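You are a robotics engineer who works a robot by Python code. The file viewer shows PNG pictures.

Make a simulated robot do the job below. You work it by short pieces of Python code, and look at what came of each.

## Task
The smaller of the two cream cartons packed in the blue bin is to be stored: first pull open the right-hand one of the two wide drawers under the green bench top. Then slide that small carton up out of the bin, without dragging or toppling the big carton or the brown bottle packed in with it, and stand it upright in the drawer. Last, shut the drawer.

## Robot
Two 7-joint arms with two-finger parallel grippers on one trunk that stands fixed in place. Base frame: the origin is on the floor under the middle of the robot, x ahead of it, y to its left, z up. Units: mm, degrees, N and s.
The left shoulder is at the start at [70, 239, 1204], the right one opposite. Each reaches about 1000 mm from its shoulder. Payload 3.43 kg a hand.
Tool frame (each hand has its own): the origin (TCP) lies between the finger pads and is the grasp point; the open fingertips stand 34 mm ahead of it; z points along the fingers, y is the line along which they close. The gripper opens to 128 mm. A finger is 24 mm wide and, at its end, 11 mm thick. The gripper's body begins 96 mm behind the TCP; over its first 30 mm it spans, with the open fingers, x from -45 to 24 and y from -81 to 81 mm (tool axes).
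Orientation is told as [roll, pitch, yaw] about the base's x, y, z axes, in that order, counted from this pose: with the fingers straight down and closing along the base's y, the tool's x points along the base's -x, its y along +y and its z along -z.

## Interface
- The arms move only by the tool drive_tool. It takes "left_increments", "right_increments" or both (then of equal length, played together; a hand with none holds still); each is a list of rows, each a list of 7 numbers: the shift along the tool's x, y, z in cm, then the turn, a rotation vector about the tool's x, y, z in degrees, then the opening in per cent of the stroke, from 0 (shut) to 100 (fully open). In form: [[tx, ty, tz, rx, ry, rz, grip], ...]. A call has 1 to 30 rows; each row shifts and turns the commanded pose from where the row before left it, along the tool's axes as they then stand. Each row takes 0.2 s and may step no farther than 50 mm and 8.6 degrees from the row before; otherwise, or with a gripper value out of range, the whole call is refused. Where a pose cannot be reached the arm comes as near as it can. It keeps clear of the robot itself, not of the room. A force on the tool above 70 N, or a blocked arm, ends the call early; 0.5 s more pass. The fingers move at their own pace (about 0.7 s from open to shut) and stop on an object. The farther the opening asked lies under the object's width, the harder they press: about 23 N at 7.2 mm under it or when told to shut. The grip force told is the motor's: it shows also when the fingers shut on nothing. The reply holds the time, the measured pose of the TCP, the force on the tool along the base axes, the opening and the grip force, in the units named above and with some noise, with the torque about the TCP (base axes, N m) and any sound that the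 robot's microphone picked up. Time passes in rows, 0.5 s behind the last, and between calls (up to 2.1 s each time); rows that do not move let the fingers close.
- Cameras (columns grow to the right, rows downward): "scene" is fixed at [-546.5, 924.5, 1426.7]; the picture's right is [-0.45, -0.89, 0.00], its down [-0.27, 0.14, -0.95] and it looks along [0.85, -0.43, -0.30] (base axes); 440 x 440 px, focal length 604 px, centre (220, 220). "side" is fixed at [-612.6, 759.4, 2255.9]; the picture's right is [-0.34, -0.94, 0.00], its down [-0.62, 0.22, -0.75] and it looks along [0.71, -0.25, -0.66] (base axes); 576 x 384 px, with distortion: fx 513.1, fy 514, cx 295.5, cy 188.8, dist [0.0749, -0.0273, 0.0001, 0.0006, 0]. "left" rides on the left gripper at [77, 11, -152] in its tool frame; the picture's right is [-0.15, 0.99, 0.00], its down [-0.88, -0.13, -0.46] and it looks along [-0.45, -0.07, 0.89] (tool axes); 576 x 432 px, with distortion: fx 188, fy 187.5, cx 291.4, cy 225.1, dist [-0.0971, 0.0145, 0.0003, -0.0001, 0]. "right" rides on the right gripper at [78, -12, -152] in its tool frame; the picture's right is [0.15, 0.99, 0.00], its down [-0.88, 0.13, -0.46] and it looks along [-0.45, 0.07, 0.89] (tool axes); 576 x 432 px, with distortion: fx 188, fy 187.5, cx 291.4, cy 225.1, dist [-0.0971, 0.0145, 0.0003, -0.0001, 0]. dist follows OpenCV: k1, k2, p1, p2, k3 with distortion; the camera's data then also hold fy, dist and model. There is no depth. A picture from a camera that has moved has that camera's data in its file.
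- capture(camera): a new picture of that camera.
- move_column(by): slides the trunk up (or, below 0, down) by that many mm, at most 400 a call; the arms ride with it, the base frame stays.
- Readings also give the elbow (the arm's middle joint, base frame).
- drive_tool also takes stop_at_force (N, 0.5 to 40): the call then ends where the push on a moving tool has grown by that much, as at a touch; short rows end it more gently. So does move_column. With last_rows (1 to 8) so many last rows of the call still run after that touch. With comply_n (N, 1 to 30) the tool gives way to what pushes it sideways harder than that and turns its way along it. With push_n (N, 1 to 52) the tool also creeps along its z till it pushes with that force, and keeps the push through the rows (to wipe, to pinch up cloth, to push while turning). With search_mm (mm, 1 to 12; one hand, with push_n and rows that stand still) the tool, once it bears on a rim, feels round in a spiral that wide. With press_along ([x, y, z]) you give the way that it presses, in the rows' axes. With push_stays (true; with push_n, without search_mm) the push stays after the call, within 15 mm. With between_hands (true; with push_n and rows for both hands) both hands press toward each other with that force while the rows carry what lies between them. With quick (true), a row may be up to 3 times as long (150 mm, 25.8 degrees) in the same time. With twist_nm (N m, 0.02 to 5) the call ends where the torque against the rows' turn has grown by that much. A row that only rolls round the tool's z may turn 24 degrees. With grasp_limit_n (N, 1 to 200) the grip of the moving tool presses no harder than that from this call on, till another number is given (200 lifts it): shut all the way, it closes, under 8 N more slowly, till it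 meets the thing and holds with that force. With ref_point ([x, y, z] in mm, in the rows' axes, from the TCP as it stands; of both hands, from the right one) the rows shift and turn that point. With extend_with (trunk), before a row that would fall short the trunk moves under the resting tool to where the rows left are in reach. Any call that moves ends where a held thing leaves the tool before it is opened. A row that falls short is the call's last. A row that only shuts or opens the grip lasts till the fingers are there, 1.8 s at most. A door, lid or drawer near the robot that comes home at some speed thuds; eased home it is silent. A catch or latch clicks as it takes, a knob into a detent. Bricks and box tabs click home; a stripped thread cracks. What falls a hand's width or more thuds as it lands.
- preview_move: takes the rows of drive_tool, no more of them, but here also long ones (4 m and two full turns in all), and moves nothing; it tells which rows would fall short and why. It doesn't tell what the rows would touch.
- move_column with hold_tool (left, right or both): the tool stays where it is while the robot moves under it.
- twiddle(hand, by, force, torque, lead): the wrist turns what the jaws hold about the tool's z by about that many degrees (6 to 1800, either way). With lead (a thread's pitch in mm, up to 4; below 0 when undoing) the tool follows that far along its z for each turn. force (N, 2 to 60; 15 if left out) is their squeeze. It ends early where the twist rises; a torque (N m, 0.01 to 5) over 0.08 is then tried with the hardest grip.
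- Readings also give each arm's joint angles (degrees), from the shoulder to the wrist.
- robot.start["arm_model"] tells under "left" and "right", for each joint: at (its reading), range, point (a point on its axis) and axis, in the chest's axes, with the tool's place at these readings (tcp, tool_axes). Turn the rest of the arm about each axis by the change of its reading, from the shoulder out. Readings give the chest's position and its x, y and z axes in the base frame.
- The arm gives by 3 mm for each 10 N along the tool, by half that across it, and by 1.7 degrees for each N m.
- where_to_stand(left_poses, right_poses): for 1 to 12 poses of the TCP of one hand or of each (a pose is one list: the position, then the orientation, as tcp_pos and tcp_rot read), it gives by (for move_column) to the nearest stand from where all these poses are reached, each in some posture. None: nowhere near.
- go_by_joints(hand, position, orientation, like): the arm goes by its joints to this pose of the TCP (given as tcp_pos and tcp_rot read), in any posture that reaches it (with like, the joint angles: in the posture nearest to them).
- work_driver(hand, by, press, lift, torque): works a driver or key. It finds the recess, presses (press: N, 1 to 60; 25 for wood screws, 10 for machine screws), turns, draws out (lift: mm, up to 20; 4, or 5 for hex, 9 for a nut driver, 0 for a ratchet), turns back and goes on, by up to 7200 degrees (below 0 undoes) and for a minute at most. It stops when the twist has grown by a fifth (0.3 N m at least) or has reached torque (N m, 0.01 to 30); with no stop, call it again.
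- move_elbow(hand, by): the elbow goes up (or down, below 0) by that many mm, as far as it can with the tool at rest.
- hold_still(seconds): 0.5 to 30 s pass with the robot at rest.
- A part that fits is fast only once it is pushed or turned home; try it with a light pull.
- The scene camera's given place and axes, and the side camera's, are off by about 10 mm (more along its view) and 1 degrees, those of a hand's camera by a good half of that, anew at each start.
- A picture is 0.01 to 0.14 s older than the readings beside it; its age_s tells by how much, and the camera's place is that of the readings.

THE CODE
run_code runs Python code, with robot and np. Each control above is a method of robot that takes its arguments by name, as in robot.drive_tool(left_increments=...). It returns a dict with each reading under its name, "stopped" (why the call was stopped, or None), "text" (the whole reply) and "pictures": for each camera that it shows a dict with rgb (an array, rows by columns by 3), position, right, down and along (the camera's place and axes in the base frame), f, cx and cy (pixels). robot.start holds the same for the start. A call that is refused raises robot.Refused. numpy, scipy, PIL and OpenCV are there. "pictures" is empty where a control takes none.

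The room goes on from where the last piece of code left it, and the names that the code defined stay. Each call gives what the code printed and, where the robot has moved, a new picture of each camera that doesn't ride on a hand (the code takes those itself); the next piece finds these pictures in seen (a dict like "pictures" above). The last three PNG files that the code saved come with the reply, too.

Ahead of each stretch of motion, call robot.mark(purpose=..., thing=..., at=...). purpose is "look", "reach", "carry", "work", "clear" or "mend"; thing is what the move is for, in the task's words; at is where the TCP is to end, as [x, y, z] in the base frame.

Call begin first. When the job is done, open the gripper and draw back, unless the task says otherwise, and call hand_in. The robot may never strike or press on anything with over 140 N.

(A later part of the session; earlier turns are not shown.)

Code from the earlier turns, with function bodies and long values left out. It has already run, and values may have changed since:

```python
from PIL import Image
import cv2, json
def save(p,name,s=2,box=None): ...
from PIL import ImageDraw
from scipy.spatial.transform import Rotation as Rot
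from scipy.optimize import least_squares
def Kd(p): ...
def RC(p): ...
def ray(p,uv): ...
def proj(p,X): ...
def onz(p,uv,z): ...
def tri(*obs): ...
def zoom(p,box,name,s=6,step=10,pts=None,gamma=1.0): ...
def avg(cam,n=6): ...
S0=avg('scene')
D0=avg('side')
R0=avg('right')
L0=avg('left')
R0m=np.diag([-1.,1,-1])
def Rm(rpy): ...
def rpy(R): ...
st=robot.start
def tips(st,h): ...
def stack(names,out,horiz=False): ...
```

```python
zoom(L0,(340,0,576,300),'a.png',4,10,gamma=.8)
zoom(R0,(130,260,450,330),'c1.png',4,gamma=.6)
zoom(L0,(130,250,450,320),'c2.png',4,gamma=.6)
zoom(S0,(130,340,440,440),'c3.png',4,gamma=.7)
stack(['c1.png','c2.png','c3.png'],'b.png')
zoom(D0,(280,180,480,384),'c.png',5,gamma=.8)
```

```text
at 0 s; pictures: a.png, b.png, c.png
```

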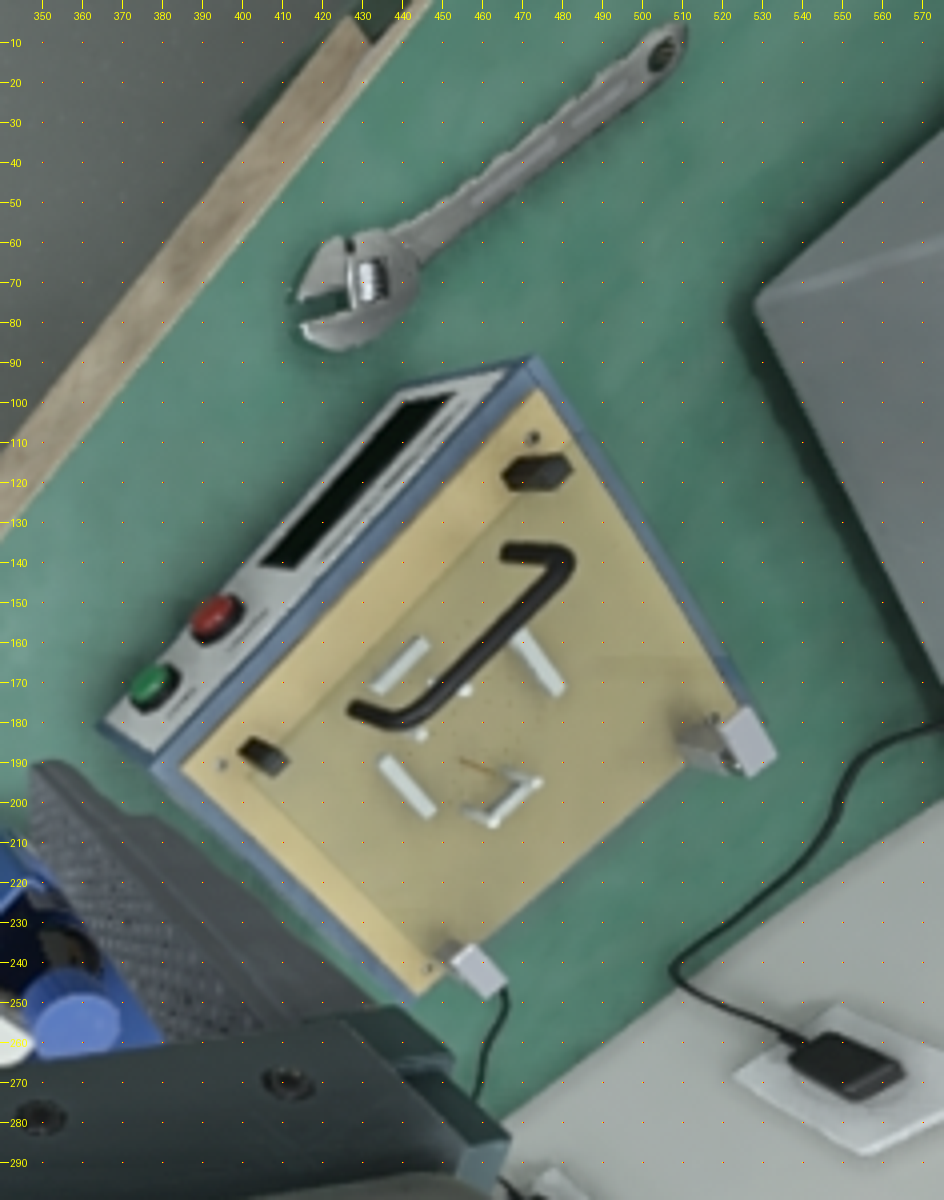

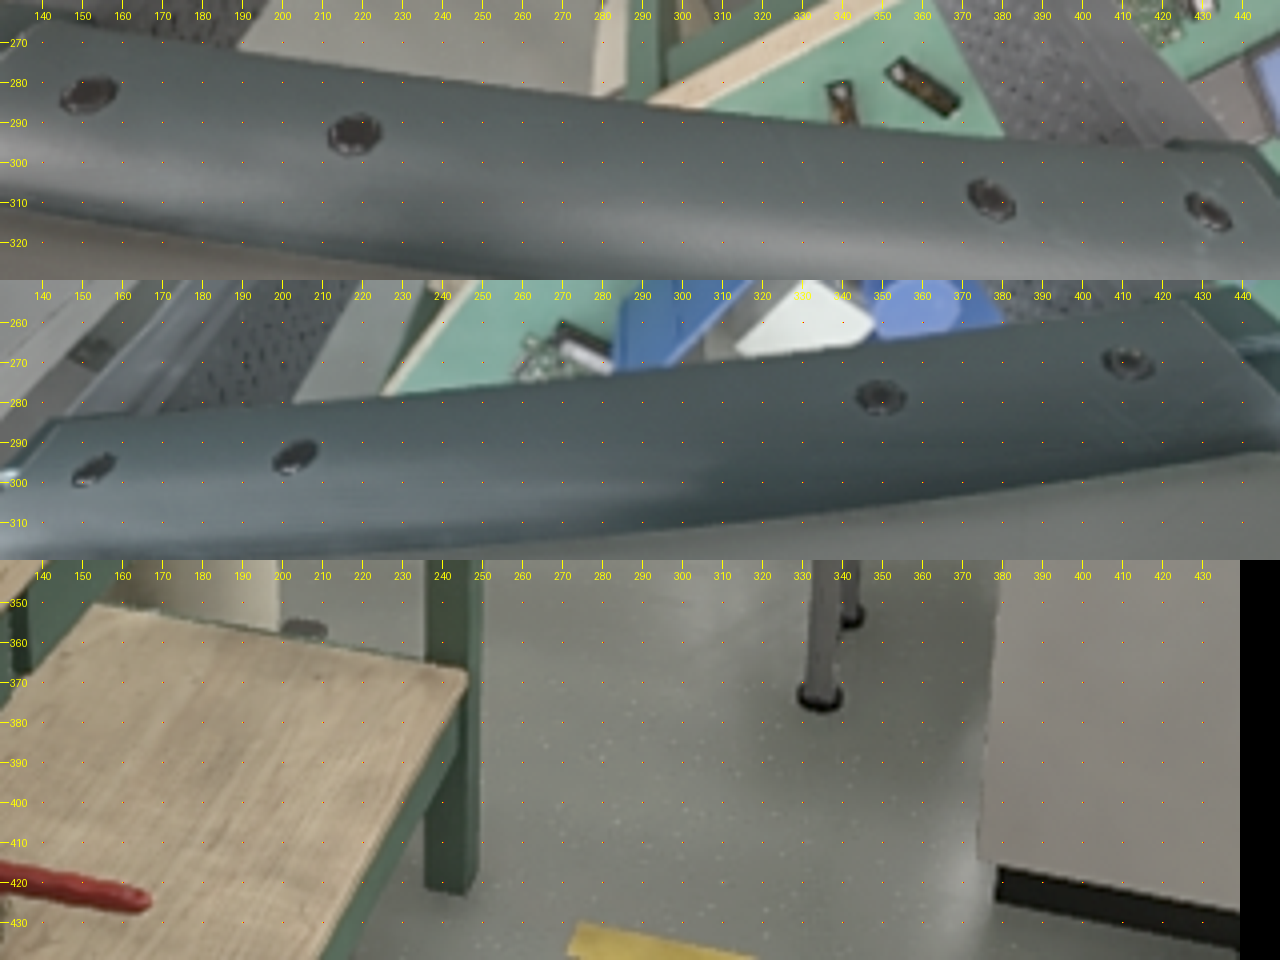

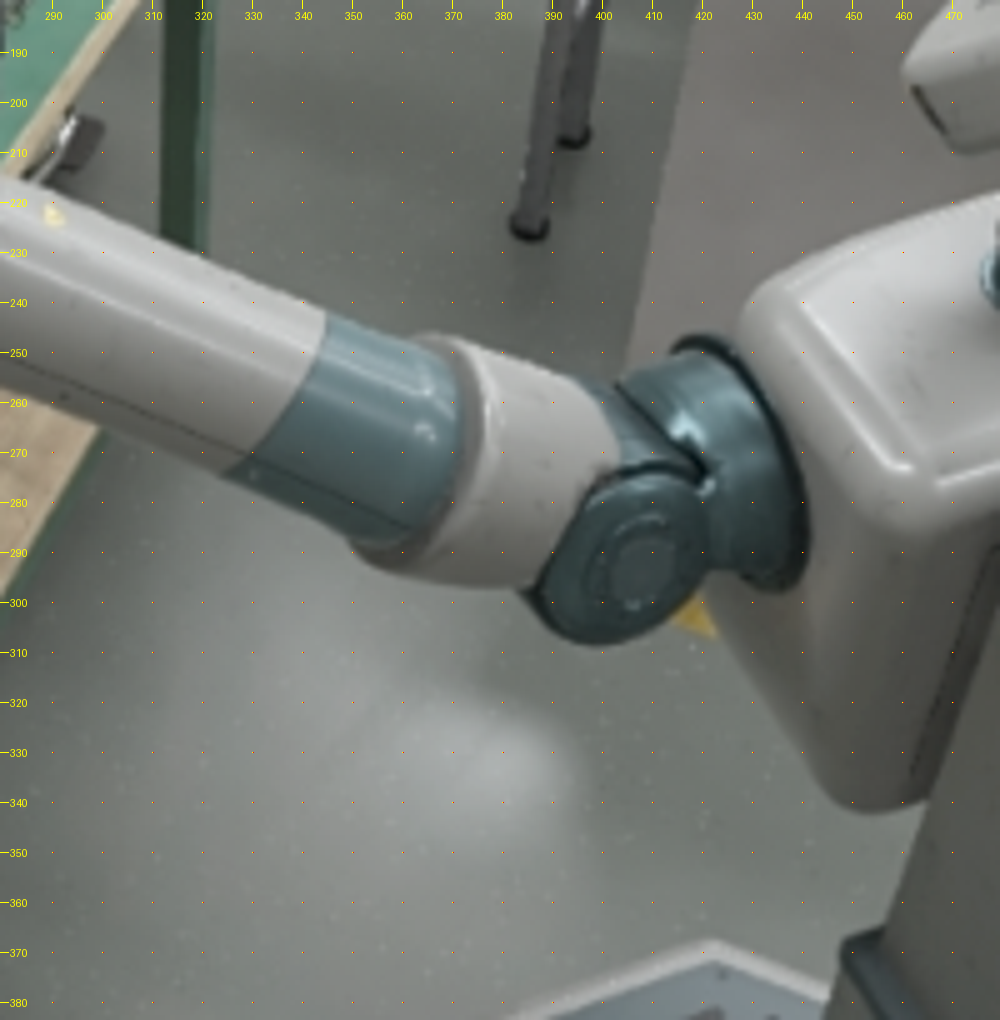

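```python
IM={'S0':('scene',S0),'D0':('side',D0),'L0':('left',L0),'R0':('right',R0)}
PT={
'green':{'S0':(90.5,290),'D0':(199.5,264.7),'L0':(377,171)},
'red':{'S0':(77,300.5),'D0':(191.3,275),'L0':(392.5,153.5)},
'bcorner':{'S0':(272.5,188.7),'D0':(340.3,124.8)},
'binFRb':{'S0':(125.5,286.7),'D0':(223,249),'L0':(334.7,201.5)},
'binBRb':{'S0':(167.5,250.5),'R0':(480.5,221.5),'L0':(284.7,255.5)},
'binBRt':{'S0':(167.5,203),'R0':(528,244.5)},
'binFRt':{'S0':(123.5,234),'L0':(346.5,219.5)},
'cap':{'S0':(102,214.5),'D0':(207,207),'L0':(358.5,256)},
'bigBR':{'S0':(158.6,195.7),'R0':(540.5,254)},
'bigBL':{'S0':(120,192),'R0':(541,284.3),'D0':(221,173)},
'bigFL':{'S0':(106,199.3),'D0':(211.4,184)},
'tscrew1':{'S0':(76.5,259.4),'D0':(190.3,247.4),'L0':(395.2,190.6)},
'tscrew2':{'S0':(11.6,301.5),'D0':(152.3,293.2),'L0':(472.8,108.8)},
'tscrew3':{'D0':(96.3,270.8),'L0':(518,179)},
'hinge1':{'D0':(136.3,225),'L0':(459.3,242)},
'hinge2':{'D0':(100.5,261.2),'L0':(526.5,184.7)},
'whole':{'D0':(128.3,370),'L0':(504.5,13.5)},
'disp1':{'S0':(61.5,298.5),'D0':(182,280),'L0':(413,142)},
'disp2':{'S0':(26.3,345.3),'D0':(162.5,313),'L0':(440,100)},
'brush':{'S0':(165.5,424.7),'D0':(257.5,282.5),'R0':(374.8,194)},
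'pan':{'D0':(238.5,323.3),'R0':(407.8,166.5)},
'shelfc':{'S0':(246,367.5),'R0':(293.3,220),'L0':(236.6,250.6)},
'tape':{'S0':(274,430),'R0':(284,194.7)},
'foot1':{'S0':(334.5,374),'D0':(385.4,224.7)},
'foot2':{'S0':(340.5,353.5),'D0':(394.2,206.3)},
'chip':{'S0':(216.5,213.3),'D0':(292.3,163.3),'R0':(360.3,281.4)},
'cabc':{'S0':(374,414.5),'R0':(237,169),'L0':(186,218)},
}
ZC={'tape':0,'foot1':8,'foot2':8}
def T(st,h,x): return np.array(st[h+'_tcp_pos'])+Rm(st[h+'_tcp_rot'])@np.array(x,float)
KN=[('S0',T(st,'left',[0,68,34]),(152.2,170.7)),('S0',T(st,'left',[0,-68,34]),(219.4,163)),
('D0',T(st,'left',[0,-68,34]),(276.3,200)),('D0',T(st,'right',[0,68,34]),(367.8,142.8)),
('R0',T(st,'right',[0,-64,34]),(229.8,203.7)),('R0',T(st,'right',[0,64,34]),(349.5,220)),
('L0',T(st,'left',[0,-64,34]),(230.9,216)),('L0',T(st,'left',[0,64,34]),(347.2,200.2))]
SC=[('R0','right',[(151.6,283.2),(218,293),(377.3,309.3),(431.5,312.4)]),('L0','left',[(153,297),(203.3,293.7),(349.7,278.9),(411.6,270.3)]),('S0','left',[(216.5,92.8),(204.7,93.5),(175,95.3),(162.5,96)])]
CN=['scene','side','left','right']
def cor(p,c):
    q=dict(p);R=RC(p)
    U,_,V=np.linalg.svd(R);R=U@V
    q['position']=np.array(p['position'])+R.T@c[:3]
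    R2=Rot.from_rotvec(np.radians(c[3:])).as_matrix()@R
    q['right'],q['down'],q['along']=R2;return q
def BA(verbose=True):
    global CC,XP
    names=list(PT)
    X0=np.array([tri(*[(IM[k][1],uv) for k,uv in PT[n].items()])[0] for n in names])
    def f(x,show=False):
        C={c:x[6*i:6*i+6] for i,c in enumerate(CN)}; s=x[24:28];X=x[28:].reshape(-1,3)
        P={k:cor(p,C[c]) for k,(c,p) in IM.items()}
        r=[]
        for c in CN: r+=list(C[c]/(np.array([10,10,15,.8,.8,.8]) if c in('scene','side') else np.array([4,4,6,.5,.5,.5])))
        for n,Xi in zip(names,X):
            e={k:(proj(P[k],Xi)-uv) for k,uv in PT[n].items()}
            if show: print(n,Xi.round(1),{k:v.round(1).tolist() for k,v in e.items()})
            for v in e.values(): r+=list(v/.5)
            if n in ZC: r.append((Xi[2]-ZC[n])/4)
        for k,Xk,uv in KN:
            e=proj(P[k],Xk)-uv; r+=list(e/.6)
            if show: print(k,e.round(1))
        for k,h,uvs in SC:
            e=proj(P[k],[T(st,h,[s[0],y,s[1]]) for y in(-s[3],-s[2],s[2],s[3])])-uvs; r+=list(e.ravel()/.6)
            if show: print(k,e.round(1).tolist())
        return np.array(r)
    x0=np.r_[np.zeros(24),[24,-105,33,60],X0.ravel()]
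    o=least_squares(f,x0,loss='soft_l1',f_scale=2,x_scale='jac')
    if verbose: f(o.x,True)
    CC={c:o.x[6*i:6*i+6] for i,c in enumerate(CN)};XP=dict(zip(names,o.x[28:].reshape(-1,3)))
    print({k:v.round(2).tolist() for k,v in CC.items()},o.x[24:28],o.cost)
BA()
```

```text
green [534.3 686.6 942.7] {'S0': [-0.0, 0.0], 'D0': [-0.1, -0.1], 'L0': [-0.1, -0.1]}
red [500.1 720.6 942.4] {'S0': [0.1, -0.0], 'D0': [-0.1, 0.2], 'L0': [0.1, 0.1]}
bcorner [1173.4 -103.5  896.4] {'S0': [-0.0, -0.0], 'D0': [0.0, 0.0]}
binFRb [611.7 594.2 900.2] {'S0': [-0.1, -0.2], 'D0': [-0.5, 0.3], 'L0': [-0.5, -0.0]}
binBRb [767.4 437.6 902.1] {'S0': [-0.1, 0.1], 'R0': [-0.0, -0.6], 'L0': [0.1, 0.9]}
binBRt [ 765.2  433.9 1023.7] {'S0': [0.1, 0.2], 'R0': [0.1, 0.2]}
binFRt [ 605.6  594.3 1021.1] {'S0': [-0.3, -0.1], 'L0': [-0.3, -0.2]}
cap [ 686.3  614.9 1043.2] {'S0': [0.0, -0.0], 'D0': [0.1, 0.3], 'L0': [0.1, 0.2]}
bigBR [ 775.1  452.  1041.2] {'S0': [0.2, 0.4], 'R0': [0.1, 0.3]}
bigBL [ 849.6  525.4 1042.3] {'S0': [-0.2, -0.0], 'R0': [-0.0, -0.1], 'D0': [0.2, -0.0]}
bigFL [ 801.6  573.5 1042.2] {'S0': [0.0, 0.0], 'D0': [-0.0, -0.0]}
tscrew1 [565.1 702.7 999. ] {'S0': [-0.3, -0.3], 'D0': [0.0, 0.3], 'L0': [-0.3, -0.1]}
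tscrew2 [424.2 842.7 999.2] {'S0': [-0.2, -0.0], 'D0': [0.4, 0.1], 'L0': [0.1, 0.1]}
tscrew3 [572.2 992.8 999.3] {'D0': [0.1, 0.1], 'L0': [0.0, 0.1]}
hinge1 [ 692.   850.9 1036.1] {'D0': [0.0, 0.1], 'L0': [0.0, 0.0]}
hinge2 [ 572.9  971.7 1034.4] {'D0': [0.1, 0.2], 'L0': [0.1, 0.2]}
whole [263.1 950.3 901.5] {'D0': [-0.1, -0.1], 'L0': [-0.1, -0.0]}
disp1 [477.1 752.6 962.7] {'S0': [0.1, 0.2], 'D0': [-0.4, -0.7], 'L0': [-0.1, -0.2]}
disp2 [401.4 829.7 925.7] {'S0': [0.2, 0.3], 'D0': [0.1, -0.3], 'L0': [0.4, 0.1]}
brush [883.7 418.5 312.8] {'S0': [-0.2, -0.2], 'D0': [-0.1, 0.2], 'R0': [-0.4, -0.4]}
pan [707.8 559.1 301.5] {'D0': [0.0, 0.0], 'R0': [0.0, 0.0]}
shelfc [1150.3    3.3  242.7] {'S0': [0.3, -0.1], 'R0': [-0.0, 0.4], 'L0': [0.6, -0.6]}
tape [ 1.0713e+03 -7.3600e+01  3.0000e-01] {'S0': [0.1, 0.1], 'R0': [0.1, 0.2]}
foot1 [1272.2 -493.6    7.2] {'S0': [0.1, -0.1], 'D0': [-0.2, 0.1]}
foot2 [1398.9 -620.3    6.8] {'S0': [0.2, -0.2], 'D0': [-0.3, 0.1]}
chip [1020.5  182.4  887.9] {'S0': [-0.1, 1.2], 'D0': [1.1, -4.4], 'R0': [0.5, 0.1]}
cabc [ 918.1 -406.2   60.2] {'S0': [-0.3, 0.1], 'R0': [-0.3, -0.6], 'L0': [-0.1, 0.4]}
S0 [ 0.9 -0.7]
S0 [-0.6 -0.4]
D0 [-0.6  0.1]
D0 [ 0.3 -0.1]
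R0 [ 0.3 -0.1]
R0 [-0.7  0.6]
L0 [ 0.4 -0.4]
L0 [-0.3 -0.3]
R0 [[-0.1, -0.1], [0.2, 0.1], [0.2, -0.0], [-0.2, -0.0]]
L0 [[-0.1, 0.2], [0.1, 0.0], [0.1, -0.1], [-0.1, 0.0]]
S0 [[-0.0, 0.0], [0.0, 0.0], [0.1, -0.0], [0.1, 0.0]]
{'scene': [-7.19, -7.05, 1.54, 0.45, 0.94, 0.06], 'side': [2.77, 6.52, -0.73, -0.01, 0.03, -0.55], 'left': [3.25, 2.89, -2.9, 0.46, -0.15, 0.08], 'right': [0.93, 1.78, 3.55, -0.29, -0.33, 0.33]} [  23.33130491 -103.26450016   29.05595768   52.85835741] 41.045772932023496
at 0 s; pictures: none, as the robot has not moved
```

```python
PT.pop('chip');BA(False)
def C(p,c): return cor(p,CC[c])
S,D,L,Rr=C(S0,'scene'),C(D0,'side'),C(L0,'left'),C(R0,'right')
E=[onz(S,(272.5,188.7),900),onz(S,(134,329.5),900),onz(S,(25.5,439),900),onz(D,(340.3,124.8),900),onz(D,(225.8,289.3),900),onz(D,(161.5,383),900),onz(L,(350.5,120),900),onz(L,(228,278),900),onz(Rr,(575,131.5),900),onz(Rr,(391,238.5),900),onz(Rr,(305,286.5),900)]
E=np.array(E);print(E.round(1))
m=E.mean(0);u=np.linalg.svd(E-m)[2][0];u*=np.sign(u[0]);print(np.degrees(np.arctan2(u[1],u[0])))
U=np.array([1,-1,0])/2**.5;N=np.array([1,1,0])/2**.5;Z=np.array([0,0,1.])
B=np.array([U,N,Z])
def tb(X): return (np.array(X)@B.T).round(1)
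def fb(x): return np.array(x,float)@B
print(tb(E))
for n in XP: print(n,tb(XP[n]))
zoom(S0,(185,250,235,290),'c1.png',14,5,gamma=.7)
zoom(R0,(375,190,435,240),'c2.png',12,5,gamma=.7)
stack(['c1.png','c2.png'],'a.png')
zoom(D0,(275,192,310,222),'c1.png',14,5,gamma=.7)
zoom(D0,(195,170,240,225),'c2.png',12,5)
stack(['c1.png','c2.png'],'b.png')
zoom(R0,(495,120,576,290),'c1.png',6,10,gamma=.7)
zoom(S0,(85,185,175,270),'c2.png',8,10)
stack(['c1.png','c2.png'],'c.png',True)
```

```text
{'scene': [-6.74, -6.66, 0.68, 0.43, 0.95, 0.07], 'side': [2.45, 4.97, 1.58, 0.05, 0.04, -0.51], 'left': [3.23, 2.91, -2.93, 0.45, -0.15, 0.1], 'right': [1.03, 1.8, 3.51, -0.3, -0.28, 0.29]} [  23.37317192 -103.33714499   29.03108302   52.81749734] 21.5308522304098
[[1163.1  -97.3  900. ]
 [ 420.8  638.1  900. ]
 [ 191.2  867.1  900. ]
 [1167.3  -99.2  900. ]
 [ 439.2  625.8  900. ]
 [ 192.   868.8  900. ]
 [ 422.4  641.   900. ]
 [ 831.7  235.2  900. ]
 [ 529.3  533.7  900. ]
 [ 856.7  205.7  900. ]
 [1051.7   15.1  900. ]]
-44.793298388205685
[[ 891.2  753.6  900. ]
 [-153.7  748.8  900. ]
 [-477.9  748.3  900. ]
 [ 895.5  755.3  900. ]
 [-131.9  753.1  900. ]
 [-478.5  750.1  900. ]
 [-154.5  751.9  900. ]
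 [ 421.8  754.4  900. ]
 [  -3.1  751.7  900. ]
 [ 460.3  751.2  900. ]
 [ 733.   754.3  900. ]]
green [-107.7  863.3  942.5]
red [-156.   863.2  942.2]
bcorner [898.  755.6 898.2]
binFRb [ 12.3 852.7 900. ]
binBRb [233.6 852.3 901.8]
binBRt [ 234.7  848.1 1023.6]
binFRt [   7.9  848.5 1021.1]
cap [  50.4  920.2 1043.1]
bigBR [ 228.9  868.  1041. ]
bigBL [ 229.5  972.7 1041.9]
bigFL [ 159.7  971.7 1042.7]
tscrew1 [-97.4 896.5 998.8]
tscrew2 [-296.1  895.8  999. ]
tscrew3 [-297.5 1106.3  999.2]
hinge1 [-112.5 1091.  1035.9]
hinge2 [-282.  1091.9 1034.4]
whole [-485.8  857.8  901.7]
disp1 [-195.   869.5  962.5]
disp2 [-303.   870.5  925.5]
brush [329.2 921.1 312.1]
pan [105.3 896.5 299.9]
shelfc [811.8 815.8 242.3]
tape [8.100e+02 7.055e+02 1.000e-01]
foot1 [1246.8  550.7    7.9]
foot2 [1425.8  550.8    7.6]
cabc [936.8 361.8  60.2]
at 0 s; pictures: a.png, b.png, c.png
```

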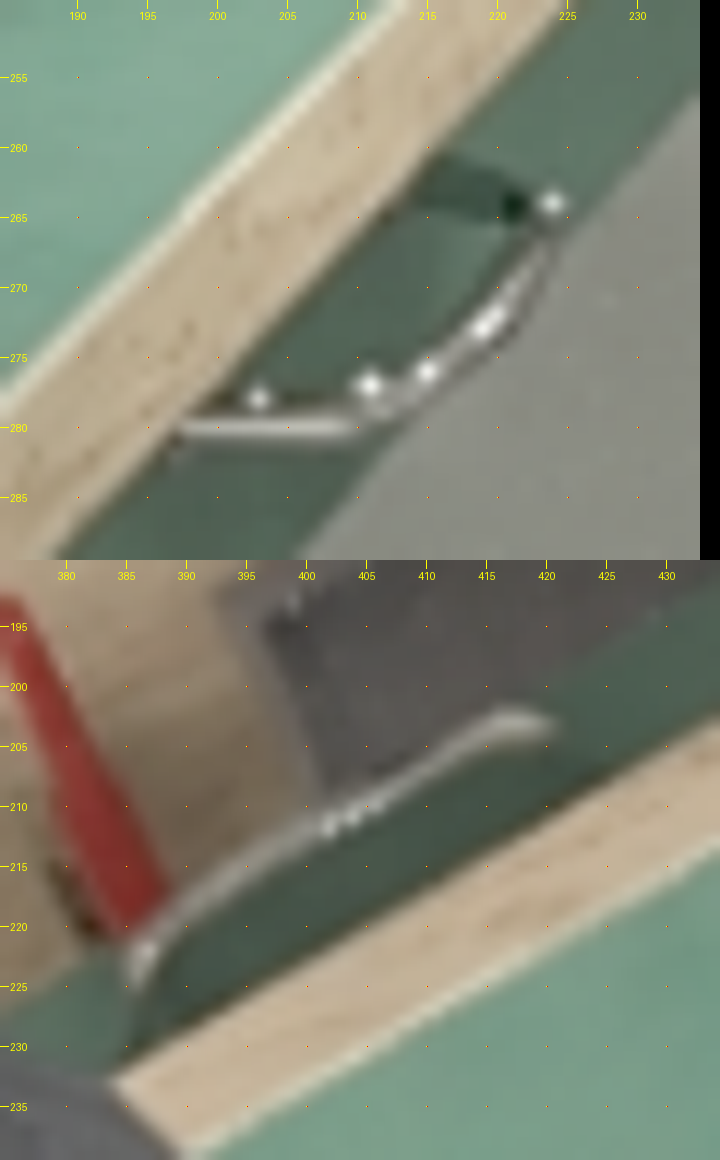

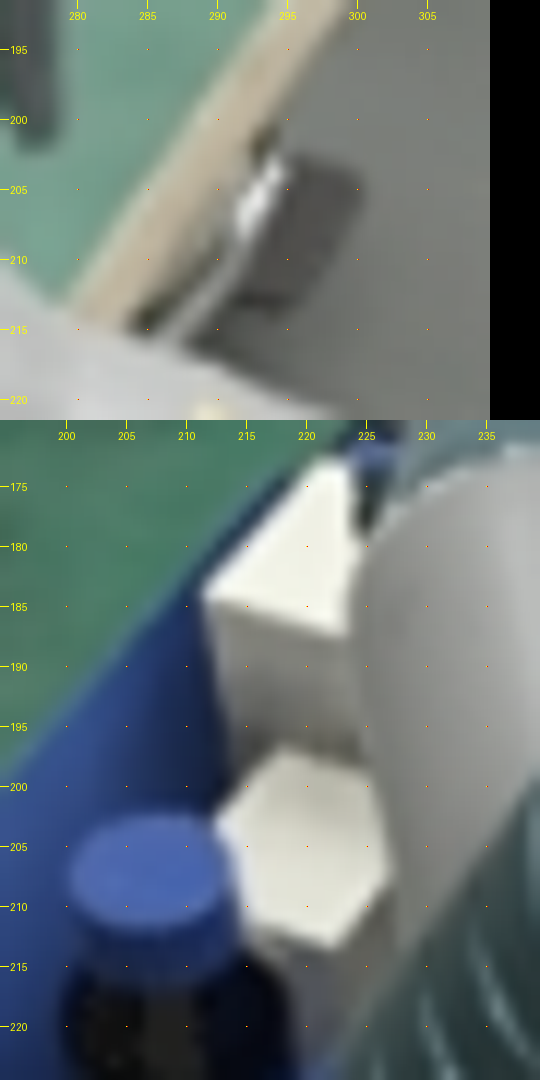

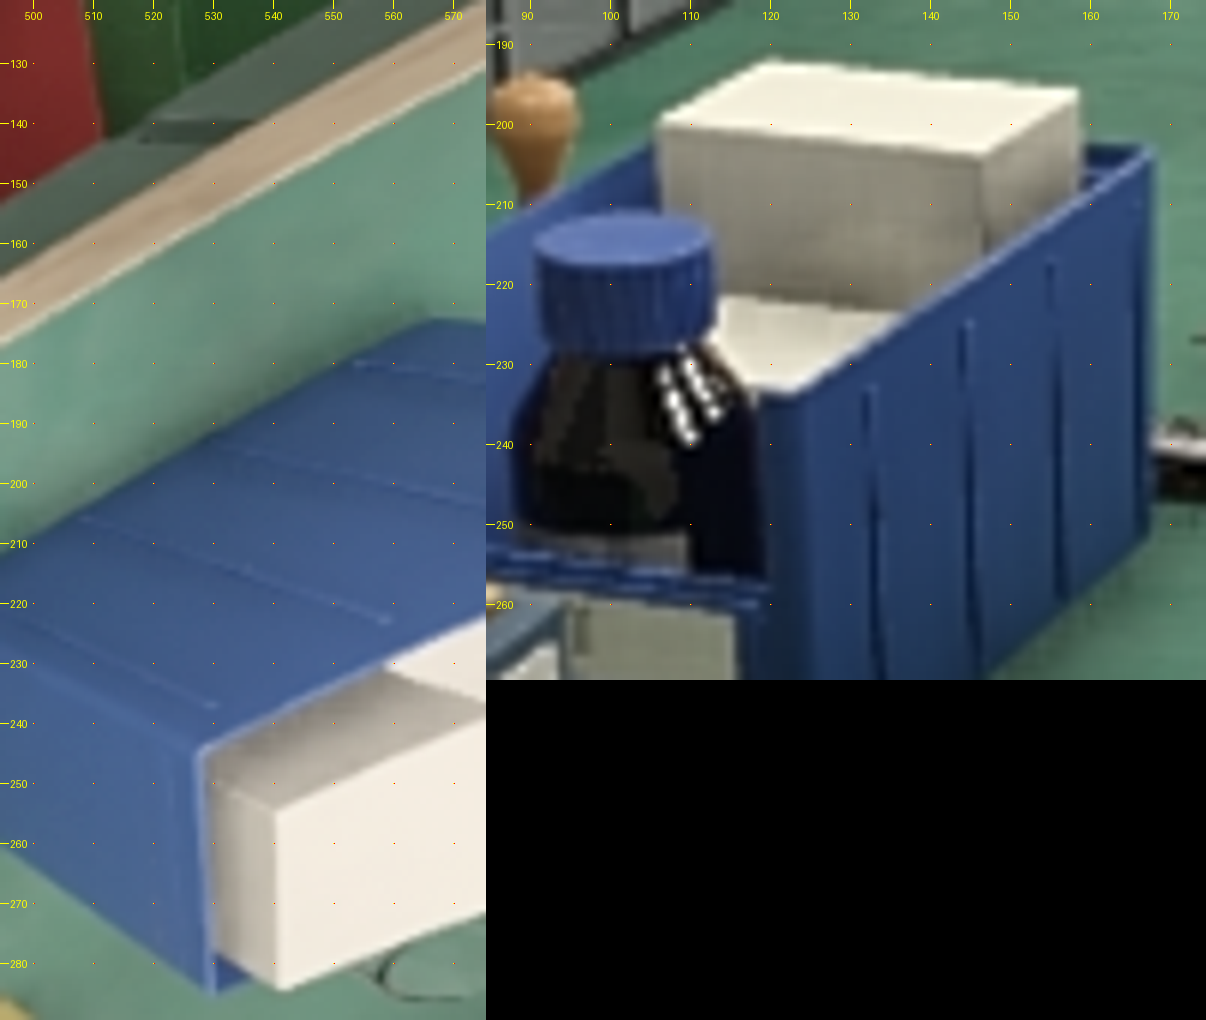

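```python
X,e=tri((D,(222.5,213.4)),(L,(331.7,248.6)));print('small near right',tb(X),e)
zs=X[2]
for n,p,uv in[('far right L',L,(313.3,266.5)),('far left D',D,(217.5,196.6)),('far edge R',Rr,(558.5,230.5)),('far edge R',Rr,(575,236.5)),('far edge S',S,(114,221.5)),('far edge S',S,(136,223.7)),('left edge D',D,(212.5,203)),('near edge L',L,(347,259.5))]:
    print(n,tb(onz(p,uv,zs)))
print('big FR',tb(onz(S,(146.3,203.8),1042)))
print('bin FLt',tb(onz(S,(63,227.5),1022)),tb(onz(D,(183.3,213.5),1022)),'BLt',tb(onz(Rr,(530,285),1022)))
def onn(p,uv,n):
    o,v=ray(p,uv); return o+v*(n-o@N)/(v@N)
X,e=tri((S,(135,367.5)),(Rr,(517.5,143)));print('drawer left bottom',tb(X),e)
X,e=tri((S,(137.5,367.5)),(Rr,(513,143)));print('drawer left bottom',tb(X),e)
for z in(790,800,810,820,830):
    print(z)
    print(' S',[tb(onz(S,uv,z))[:2].tolist() for uv in[(199,279),(209,278.7),(215,276.5),(219.5,273),(223,268),(223.5,264.5),(216,262.5)]])
    print(' R',[tb(onz(Rr,uv,z))[:2].tolist() for uv in[(421,203.7),(416,203.3),(409,207.3),(402,211.6),(395,215.3),(387,222),(386,229)]])
    print(' D',[tb(onz(D,uv,z))[:2].tolist() for uv in[(286.5,215),(290,211.5),(292,207.5),(294,203.5)]])
for n in(760,770,780,790,800,810):
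    print(n,'drawer bottom',[tb(onn(p,uv,n))[[0,2]].tolist() for p,uv in[(S,(137.5,367.5)),(S,(198,298.5)),(S,(247.5,241.5)),(Rr,(322,257.5)),(Rr,(439,188)),(Rr,(511,143))]])
print('top lower edge',tb(onn(S,(199,277),753)),tb(onn(Rr,(384,233),753)))
```

```text
small near right [ 91.3 891.4 989.9] [1.2, 1.2]
far right L [160.7 892.7 989.9]
far left D [158.6 952.1 989.9]
far edge R [133.3 903.3 989.9]
far edge R [ 99.6 947.9 989.9]
far edge S [159.5 954.  989.9]
far edge S [161.  897.2 989.9]
left edge D [121.9 950.5 989.9]
near edge L [ 93.2 947.  989.9]
big FR [ 157.7  866.8 1042. ]
bin FLt [   1.9  988.1 1022. ] [   7.8  991.6 1022. ] BLt [ 232.9  998.5 1022. ]
drawer left bottom [-44.7 811.3 746. ] [2.3, 2.3]
drawer left bottom [-37.2 808.2 741. ] [0.7, 0.7]
790
 S [[334.9, 809.6], [345.2, 785.1], [364.0, 774.9], [390.4, 771.3], [426.8, 773.6], [451.4, 780.5], [458.9, 805.4]]
 R [[315.5, 786.7], [328.6, 775.8], [352.1, 775.1], [376.1, 775.5], [399.5, 773.9], [429.9, 780.3], [442.6, 801.9]]
 D [[359.2, 773.8], [383.5, 769.7], [408.3, 772.3], [433.6, 775.1]]
800
 S [[313.5, 801.2], [323.6, 777.2], [342.2, 767.1], [368.2, 763.6], [404.0, 765.8], [428.2, 772.6], [435.5, 797.1]]
 R [[319.5, 779.2], [332.4, 768.6], [355.4, 767.9], [379.0, 768.2], [401.9, 766.7], [431.8, 773.0], [444.2, 794.1]]
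 D [[350.1, 769.2], [374.3, 765.1], [398.9, 767.7], [424.0, 770.4]]
810
 S [[292.2, 792.9], [302.1, 769.2], [320.4, 759.3], [345.9, 755.8], [381.2, 758.1], [405.0, 764.7], [412.2, 788.9]]
 R [[323.6, 771.8], [336.2, 761.3], [358.8, 760.7], [381.8, 761.0], [404.3, 759.5], [433.6, 765.6], [445.8, 786.4]]
 D [[341.0, 764.6], [365.0, 760.5], [389.5, 763.1], [414.3, 765.8]]
820
 S [[270.8, 784.6], [280.5, 761.3], [298.5, 751.6], [323.7, 748.1], [358.4, 750.3], [381.8, 756.9], [388.9, 780.6]]
 R [[327.6, 764.3], [340.0, 754.1], [362.1, 753.4], [384.7, 753.8], [406.8, 752.3], [435.4, 758.3], [447.4, 778.6]]
 D [[331.9, 760.0], [355.7, 755.9], [380.0, 758.5], [404.7, 761.2]]
830
 S [[249.4, 776.3], [259.0, 753.3], [276.7, 743.8], [301.4, 740.4], [335.5, 742.6], [358.6, 749.0], [365.6, 772.4]]
 R [[331.7, 756.9], [343.8, 746.8], [365.4, 746.2], [387.6, 746.5], [409.2, 745.1], [437.3, 751.0], [449.0, 770.9]]
 D [[322.8, 755.4], [346.5, 751.3], [370.6, 753.9], [395.1, 756.6]]
760 drawer bottom [[-126.8, 802.5], [198.9, 802.0], [618.4, 803.2], [662.4, 807.9], [258.8, 806.3], [30.5, 804.2]]
770 drawer bottom [[-108.0, 789.5], [224.4, 789.0], [652.6, 790.3], [666.2, 794.0], [251.4, 792.4], [16.8, 790.2]]
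780 drawer bottom [[-89.2, 776.5], [249.9, 776.0], [686.8, 777.3], [670.0, 780.1], [244.0, 778.4], [3.0, 776.2]]
790 drawer bottom [[-70.4, 763.5], [275.4, 763.0], [720.9, 764.3], [673.9, 766.2], [236.6, 764.5], [-10.8, 762.1]]
800 drawer bottom [[-51.6, 750.5], [300.9, 750.0], [755.1, 751.4], [677.7, 752.3], [229.1, 750.5], [-24.6, 748.1]]
810 drawer bottom [[-32.8, 737.6], [326.5, 737.1], [789.2, 738.4], [681.6, 738.3], [221.7, 736.5], [-38.4, 734.1]]
top lower edge [189.8 753.  863. ] [464.1 753.  864. ]
at 0 s; pictures: none, as the robot has not moved
```

```python
from scipy.spatial.transform import Slerp
from scipy.interpolate import CubicSpline
def Rh(t,sg=1,yaw=0):
    t=np.radians(t);z=N*np.cos(t)-Z*np.sin(t);x=-U*sg;y=np.cross(z,x)
    return np.array([x,y,z]).T@Rot.from_rotvec([0,np.radians(yaw),0]).as_matrix()
def pose(s,h): return np.array(s[h+'_tcp_pos'],float),Rm(s[h+'_tcp_rot'])
def torows(ps,Rs,gs):
    rows=[]
    for i in range(1,len(ps)):
        d=Rs[i-1].T@(ps[i]-ps[i-1]);w=Rot.from_matrix(Rs[i-1].T@Rs[i]).as_rotvec(degrees=True)
        rows.append([*(d/10),*w,gs[i]])
    return [[float(v) for v in r] for r in rows]
def ease(n,a=.25):
    t=np.linspace(0,1,2001);v=np.minimum(1,np.minimum(t,1-t)/a+.1);s=np.r_[0,np.cumsum(v[1:])];s/=s[-1]
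    return np.interp(np.linspace(0,1,n+1),t,s)
def bez(P,s):
    P=[np.array(p,float) for p in P]
    t=np.linspace(0,1,500)[:,None];Q=[p[None]+0*t for p in P]
    while len(Q)>1: Q=[a*(1-t)+b*t for a,b in zip(Q,Q[1:])]
    Q=Q[0];l=np.r_[0,np.cumsum(np.linalg.norm(np.diff(Q,axis=0),axis=1))]+1e-9*t[:,0]
    return np.array([np.interp(s*l[-1],l,Q[:,k]) for k in range(3)]).T
def path(p0,Ra,ctrl,Rb,g0,g1,n,a=.25):
    s=ease(n,a);ps=bez([p0]+list(ctrl),s);Rs=Slerp([0,1],Rot.from_matrix([Ra,Rb]))(np.clip(s,0,1)).as_matrix()
    rows=torows(ps,Rs,g0+(g1-g0)*s);A=np.array(rows)
    assert np.linalg.norm(A[:,:3],axis=1).max()<5 and np.linalg.norm(A[:,3:6],axis=1).max()<8.6,(np.linalg.norm(A[:,:3],axis=1).max(),np.linalg.norm(A[:,3:6],axis=1).max())
    return rows
def P6(p,R): return [float(v) for v in [*p,*rpy(R)]]
bar=fb([380,766,800])
pr,Rr0=pose(st,'right');pl,Rl0=pose(st,'left')
for t in(0,15,25):
  for sg in(1,-1):
    R=Rh(t,sg);g=bar-R[:,2]*14
    print(t,sg,robot.where_to_stand(right_poses=[P6(g,R),P6(g-250*N,R)])['text'])
Rc=Rh(90)
cp=fb([126,922,975])
print(robot.where_to_stand(left_poses=[P6(cp,Rc),P6(cp+150*Z,Rc),P6(fb([126,660,820]),Rc)])['text'])
R=Rh(20);g=bar-R[:,2]*14
rows=path(pr,Rr0,[g-100*N],R,100,35,18)+path(g-100*N,R,[g],R,35,35,4)+path(g,R,[g-250*N],R,0,0,8)
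print(robot.preview_move(right_increments=rows)['text'])
rows=path(pl,Rl0,[cp+150*Z],Rc,100,65,12)+path(cp+150*Z,Rc,[cp],Rc,65,65,6)
print(robot.preview_move(left_increments=rows))
```

```text
0 1 by: -300.0
0 -1 by: -300.0
15 1 by: -300.0
15 -1 by: -300.0
25 1 by: -200.0
25 -1 by: -200.0
by: None
every row is in reach
{'stopped': None, 'text': 'left hand would fall short: row 16, 17 (row 16: joint 1, 2 at its end (1 is at the shoulder); short by 22.0 mm and 0.0 degrees; another posture of the arm reaches the last pose; with extend_with the robot looks for a place from which the rows are in reach)', 'left hand would fall short': 'row 16, 17 (row 16: joint 1, 2 at its end (1 is at the shoulder); short by 22.0 mm and 0.0 degrees; another posture of the arm reaches the last pose; with extend_with the robot looks for a place from which the rows are in reach)', 'pictures': {}}
at 0 s; pictures: scene, side
```

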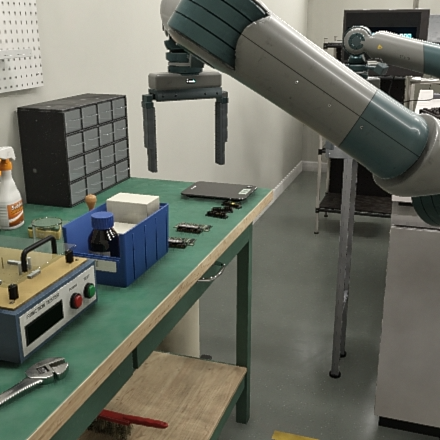

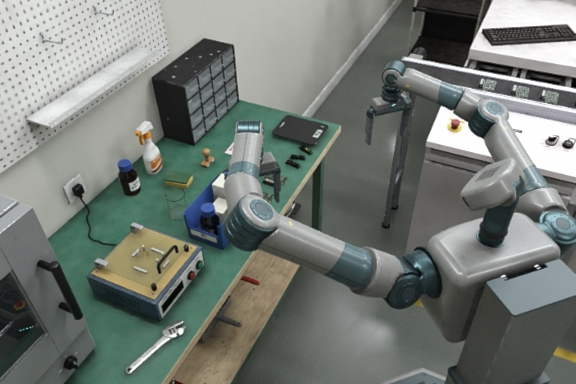

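```python
AM=st['arm_model'];CH=np.array(st['chest position']);CA=np.array(st['chest axes']).T
def fk(h,q,dz=0,full=False):
    m=AM[h];R=np.eye(3);t=np.zeros(3);pts=[]
    for i in range(7):
        a=np.array(m['axis'][i]);a=a/np.linalg.norm(a);p=np.array(m['point'][i]);pts.append(CA@(R@p+t)+CH+dz*Z)
        Ri=Rot.from_rotvec(a*np.radians(q[i]-m['at'][i])).as_matrix()
        t=R@(p-Ri@p)+t;R=R@Ri
    P=CA@(R@np.array(m['tcp'])+t)+CH+dz*Z;Q=CA@R@np.array(m['tool_axes']).T
    return (P,Q,np.array(pts)) if full else (P,Q)
print(fk('left',AM['left']['at']),fk('right',AM['right']['at'])[0])
def ik(h,p,R,q0,dz=0,w=.02):
    rg=np.array(AM[h]['range'])
    def f(q):
        P,Q=fk(h,q,dz);return np.r_[P-p,5*Rot.from_matrix(Q@R.T).as_rotvec(degrees=True),w*(q-q0)]
    o=least_squares(f,np.clip(q0,rg[:,0]+.1,rg[:,1]-.1),bounds=(rg[:,0],rg[:,1]));return o.x,np.linalg.norm(o.fun[:6])
def Rlean(a): return Rot.from_rotvec(-N*np.radians(a)).as_matrix()@Rc
print(tb(Rlean(20)[:,2]*100))
ql=np.array(AM['left']['at'])
for a in(0,10,15,20,30):
    R=Rlean(a)
    print('lean',a,robot.where_to_stand(left_poses=[P6(cp,R),P6(cp+155*Z,R),P6(fb([126,660,820]),R)])['text'])
    rows=path(pl,Rl0,[cp+155*Z],R,100,65,12)+path(cp+155*Z,R,[cp],R,65,65,6)
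    print(robot.preview_move(left_increments=rows)['text'])
    for q0 in([60,35,-30,30,123,-88,20],[100,35,-90,30,123,-88,20],[90,50,-90,30,90,-88,20],[90,50,90,30,90,88,20]):
        q,e=ik('left',cp+155*Z,R,np.array(q0,float))
        tr=np.array([fk('left',ql+(q-ql)*s)[0] for s in np.linspace(0,1,5)])
        print('  ',q.round(),round(e,1),tb(tr).round().tolist())
```

```text
(array([ 497.7404 ,  490.21616, 1210.74776]), array([[-1.0000304e+00, -6.9200000e-04,  3.5000000e-03],
       [-6.1216000e-04,  1.0000032e+00,  4.0000000e-04],
       [-3.5990400e-03,  4.0280000e-04, -1.0000332e+00]])) [ 726.4372   -79.16512 1159.94304]
[ 34.2   0.  -94. ]
lean 0 by: None
left hand would fall short: row 16, 17 (row 16: joint 1, 2 at its end (1 is at the shoulder); short by 23.0 mm and 0.0 degrees; another posture of the arm reaches the last pose; with extend_with the robot looks for a place from which the rows are in reach)
   [ 101.   35.  -75.   24.   74. -106.  -58.] 0.0 [[5.0, 699.0, 1211.0], [-186.0, 820.0, 1158.0], [-182.0, 873.0, 997.0], [-14.0, 906.0, 957.0], [126.0, 922.0, 1130.0]]
   [ 107.   35. -107.   24.  102. -100.  -57.] 0.0 [[5.0, 699.0, 1211.0], [-182.0, 802.0, 1122.0], [-148.0, 835.0, 948.0], [17.0, 867.0, 920.0], [126.0, 922.0, 1130.0]]
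   [ 104.   36.  -92.   24.   89. -103.  -57.] 0.0 [[5.0, 699.0, 1211.0], [-184.0, 811.0, 1139.0], [-164.0, 854.0, 971.0], [3.0, 886.0, 938.0], [126.0, 922.0, 1130.0]]
   [103.  15.  85.  24.  86. 102.  96.] 0.0 [[5.0, 699.0, 1211.0], [-135.0, 845.0, 1608.0], [-645.0, 884.0, 1505.0], [-468.0, 1022.0, 1031.0], [126.0, 922.0, 1130.0]]
lean 10 by: None
every row is in reach
   [  97.   42.  -66.   35.   77. -104.  -52.] 0.0 [[5.0, 699.0, 1211.0], [-170.0, 810.0, 1178.0], [-179.0, 869.0, 1046.0], [-29.0, 907.0, 1000.0], [126.0, 922.0, 1130.0]]
   [ 107.   43. -100.   35.  104.  -95.  -53.] 0.0 [[5.0, 699.0, 1211.0], [-168.0, 796.0, 1146.0], [-146.0, 839.0, 998.0], [10.0, 875.0, 965.0], [126.0, 922.0, 1130.0]]
   [103.  44. -86.  35.  93. -99. -52.] 0.0 [[5.0, 699.0, 1211.0], [-168.0, 802.0, 1160.0], [-160.0, 852.0, 1019.0], [-6.0, 889.0, 980.0], [126.0, 922.0, 1130.0]]
   [104.  13.  90.  35.  90. 100.  88.] 0.0 [[5.0, 699.0, 1211.0], [-120.0, 821.0, 1612.0], [-640.0, 843.0, 1531.0], [-489.0, 999.0, 1044.0], [126.0, 922.0, 1130.0]]
lean 15 by: None
every row is in reach
   [  94.   45.  -61.   39.   79. -103.  -51.] 0.0 [[5.0, 699.0, 1211.0], [-162.0, 807.0, 1186.0], [-177.0, 867.0, 1065.0], [-34.0, 908.0, 1017.0], [126.0, 922.0, 1130.0]]
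   [106.  47. -97.  39. 105. -92. -51.] 0.0 [[5.0, 699.0, 1211.0], [-161.0, 794.0, 1155.0], [-146.0, 840.0, 1018.0], [5.0, 878.0, 983.0], [126.0, 922.0, 1130.0]]
   [101.  47. -83.  39.  95. -96. -51.] 0.0 [[5.0, 699.0, 1211.0], [-162.0, 799.0, 1168.0], [-159.0, 851.0, 1037.0], [-11.0, 890.0, 997.0], [126.0, 922.0, 1130.0]]
   [105.  12.  93.  39.  92.  99.  85.] 0.0 [[5.0, 699.0, 1211.0], [-116.0, 810.0, 1618.0], [-644.0, 823.0, 1540.0], [-501.0, 987.0, 1044.0], [126.0, 922.0, 1130.0]]
lean 20 by: None
every row is in reach
   [  92.   48.  -57.   43.   81. -101.  -50.] 0.0 [[5.0, 699.0, 1211.0], [-154.0, 804.0, 1193.0], [-174.0, 865.0, 1082.0], [-39.0, 908.0, 1032.0], [126.0, 922.0, 1130.0]]
   [105.  50. -94.  43. 107. -90. -51.] 0.0 [[5.0, 699.0, 1211.0], [-155.0, 792.0, 1163.0], [-146.0, 841.0, 1036.0], [-0.0, 881.0, 999.0], [126.0, 922.0, 1130.0]]
   [100.  50. -80.  43.  97. -94. -50.] 0.0 [[5.0, 699.0, 1211.0], [-155.0, 796.0, 1175.0], [-157.0, 850.0, 1054.0], [-16.0, 892.0, 1012.0], [126.0, 922.0, 1130.0]]
   [106.  13.  95.  43.  93.  98.  82.] 0.0 [[5.0, 699.0, 1211.0], [-114.0, 799.0, 1623.0], [-651.0, 802.0, 1548.0], [-513.0, 976.0, 1041.0], [126.0, 922.0, 1130.0]]
lean 30 by: 0.0
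every row is in reach
   [ 86.  51. -49.  48.  86. -97. -49.] 0.0 [[5.0, 699.0, 1211.0], [-139.0, 798.0, 1204.0], [-165.0, 862.0, 1111.0], [-45.0, 908.0, 1058.0], [126.0, 922.0, 1130.0]]
   [102.  55. -88.  48. 111. -84. -51.] 0.0 [[5.0, 699.0, 1211.0], [-143.0, 788.0, 1177.0], [-144.0, 842.0, 1067.0], [-10.0, 885.0, 1026.0], [126.0, 922.0, 1130.0]]
   [ 96.  55. -75.  48. 102. -88. -50.] 0.0 [[5.0, 699.0, 1211.0], [-142.0, 792.0, 1187.0], [-152.0, 849.0, 1084.0], [-24.0, 894.0, 1039.0], [126.0, 922.0, 1130.0]]
   [107.  14. 101.  48.  97.  98.  77.] 0.0 [[5.0, 699.0, 1211.0], [-111.0, 778.0, 1637.0], [-670.0, 758.0, 1560.0], [-536.0, 951.0, 1029.0], [126.0, 922.0, 1130.0]]
at 0 s; pictures: scene, side
```

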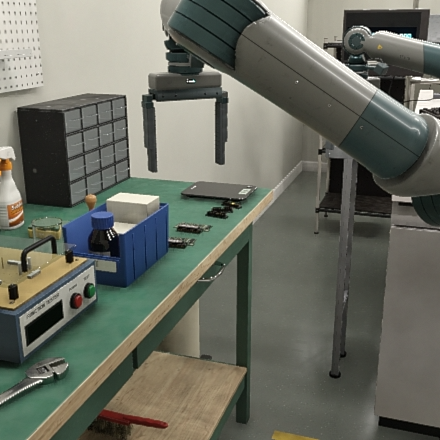

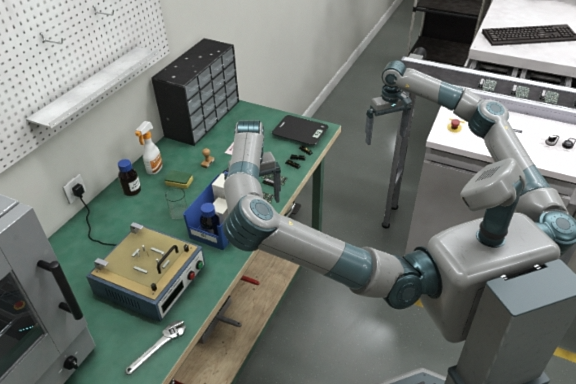

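```python
for a in(15,20,25):
  for up in(126,180):
    R=Rlean(a)
    W=[pl,cp+155*Z,cp,cp+155*Z,fb([up,660,1100]),fb([up,660,950]),fb([up,660,815])]
    rows=torows(W,[Rl0]+[R]*6,[65]*7)
    print(a,up,robot.preview_move(left_increments=rows)['text'])
    if up==126:
        q=ql.copy()
        for w in W[1:]:
            q,e=ik('left',w,R,q);print('   ',q.round(),round(e,1),tb(fk('left',q,0,True)[2][3]))
qr=np.array(AM['right']['at']);R=Rh(20);g=bar-R[:,2]*14
q=qr.copy()
for s in np.linspace(0,1,7)[1:]:
    q,e=ik('right',pr+(g-110*N-pr)*s,Slerp([0,1],Rot.from_matrix([Rr0,R]))(s).as_matrix(),q);pts=fk('right',q,0,True)[2];print(q.round(),round(e,1),tb(pts[3]),tb(pts[5]))
for w in(g,g-125*N,g-250*N):
    q,e=ik('right',w,R,q);pts=fk('right',q,0,True)[2];print(q.round(),round(e,1),tb(pts[3]),tb(pts[5]))
```

```text
15 126 every row is in reach
    [-62. 137.  44.  39. 135. -82. -57.] 0.0 [ -97.9  626.1 1338.2]
    [-66. 142.  15.  49. 164. -60. -69.] 1.5 [ -72.6  631.3 1313.8]
    [-57. 145.  13.  39. 164. -77. -67.] 0.0 [ -67.2  610.9 1371.1]
    [-23. 147.   1. 111. 151. -38. -39.] 0.0 [-163.7  503.7 1522.1]
    [-40. 147.  -1. 114. 147. -18. -38.] 0.0 [-102.7  565.9 1456.2]
    [-60. 147.   2. 109. 137.  -5. -32.] 0.0 [ -52.2  614.4 1357. ]
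15 180 every row is in reach
20 126 every row is in reach
    [-61. 134.  46.  43. 137. -79. -57.] 0.0 [-120.4  627.5 1335.7]
    [-66. 138.  18.  50. 164. -58. -70.] 0.3 [ -94.7  634.6 1308.5]
    [-55. 142.  17.  43. 163. -74. -67.] 0.0 [ -91.   613.1 1371.8]
    [-21. 147.  -3. 112. 159. -33. -47.] 0.0 [-171.2  498.7 1525.4]
    [-39. 145.  -3. 115. 156. -14. -49.] 0.0 [-121.   569.3 1452. ]
    [-60. 143.   3. 110. 154.  -1. -51.] 0.0 [ -81.   621.5 1348.1]
20 180 every row is in reach
25 126 every row is in reach
    [-61. 131.  47.  45. 138. -76. -58.] 0.0 [-141.3  628.4 1331. ]
    [-66. 135.  22.  52. 164. -56. -72.] 0.9 [-117.8  636.7 1302.8]
    [-54. 138.  20.  45. 163. -71. -67.] 0.0 [-114.3  615.3 1368.7]
    [-20. 144.  -4. 114. 162. -30. -52.] 0.0 [-192.4  502.3 1518.1]
    [-39. 140.  -2. 116. 158. -11. -55.] 0.0 [-150.7  576.3 1439.7]
    [-60. 137.   5. 110. 156.   0. -58.] 0.0 [-119.4  628.5 1332.5]
25 180 every row is in reach
[  98.   15.  -83.   69.  -84.   89. -119.] 0.0 [ 573.3  116.2 1264. ] [ 554.5  447.4 1330. ]
[  90.   18.  -82.   78.  -91.   74. -107.] 0.0 [ 587.7  101.2 1209.4] [ 532.8  431.6 1256.2]
[  81.   19.  -81.   85. -104.   60.  -94.] 0.0 [ 588.6   92.4 1146.9] [ 504.5  418.9 1173.3]
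[  70.   18.  -79.   88. -123.   49.  -80.] 0.0 [ 569.7   88.9 1068.6] [ 469.4  411.5 1082.6]
[  56.   13.  -72.   85. -145.   39.  -70.] 0.0 [517.8  86.  973.3] [427.7 411.7 985.9]
[  38.    2.  -56.   75. -164.   27.  -73.] 0.0 [407.9  84.2 876.1] [380.  421.1 885.5]
[  53.  -12.  -65.   40. -151.   11.  -75.] 0.0 [373.6 202.5 965.4] [380.  531.  885.5]
[  36.    3.  -54.   79. -164.   29.  -75.] 0.0 [407.3  69.5 867. ] [380.  406.1 885.5]
[  22.   14.  -48.  102. -164.   36.  -79.] 0.0 [404.7 -50.3 822.5] [380.  281.1 885.5]
at 0 s; pictures: scene, side
```

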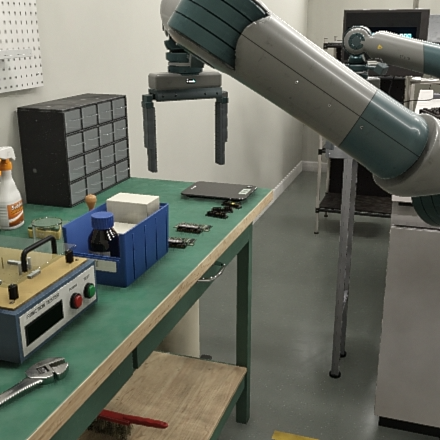

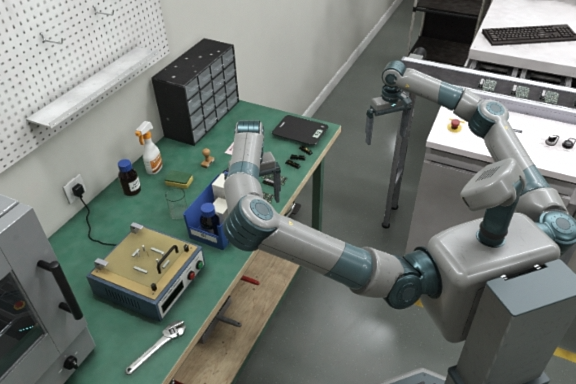

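```python
RH=Rh(20);g=bar-RH[:,2]*14;pre=g-RH[:,2]*80
rows=path(pr,Rr0,[pre-RH[:,2]*90+40*Z,pre],RH,100,36,16)
pv=robot.preview_move(right_increments=rows)['text'];print(pv)
assert pv.startswith('every')
robot.mark(purpose='reach',thing='handle of the right-hand drawer',at=pre.round().tolist())
r=robot.drive_tool(right_increments=rows);print(r['text'])
R1=avg('right');s1=r
zoom(R1,(0,0,576,432),'a.png',2,40,pts=proj(C(R1,'right'),[bar,fb([330,775,800]),fb([430,775,800])]),gamma=.8)
print(pre,tb(r['right_tcp_pos']))
```

```text
every row is in reach
t: 3.9
left_tcp_pos: [501.6, 492.3, 1207.9]
left_tcp_rot: [-0.1, 0.1, 0.0]
left_ft_force: [-0.6, 0.3, 0.0]
left_wrist_torque: [-0.03, 0.02, 0.02]
left_grip_width: 127.8
left_grip_force: 0.1
left_joint angles: [-16.6, 125.0, 23.4, 98.9, 123.3, -87.8, 20.7]
left_elbow: [172.9, 581.7, 1441.9]
right_tcp_pos: [745.0, 208.7, 831.9]
right_tcp_rot: [69.9, 0.1, -44.9]
right_ft_force: [0.5, -0.2, 0.5]
right_wrist_torque: [-0.01, -0.01, 0.0]
right_grip_width: 47.2
right_grip_force: 0.0
right_joint angles: [44.0, 0.8, -60.0, 72.1, -163.8, 27.7, -67.2]
right_elbow: [378.7, -215.0, 905.3]
right joints allow a turn about the tool's z of: [70.0, -100.0]
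trunk travel left (down, up): [-684.0, 256.0]
chest position: [4.4, 3.0, 1203.4]
chest axes: [[1.0, 0.0, -0.0036], [0.0, 1.0, -0.002], [0.0036, 0.002, 1.0]]
[747.88484695 210.48369325 832.14989347] [379.2 674.4 831.9]
at 4 s; pictures: scene, side, a.png
```

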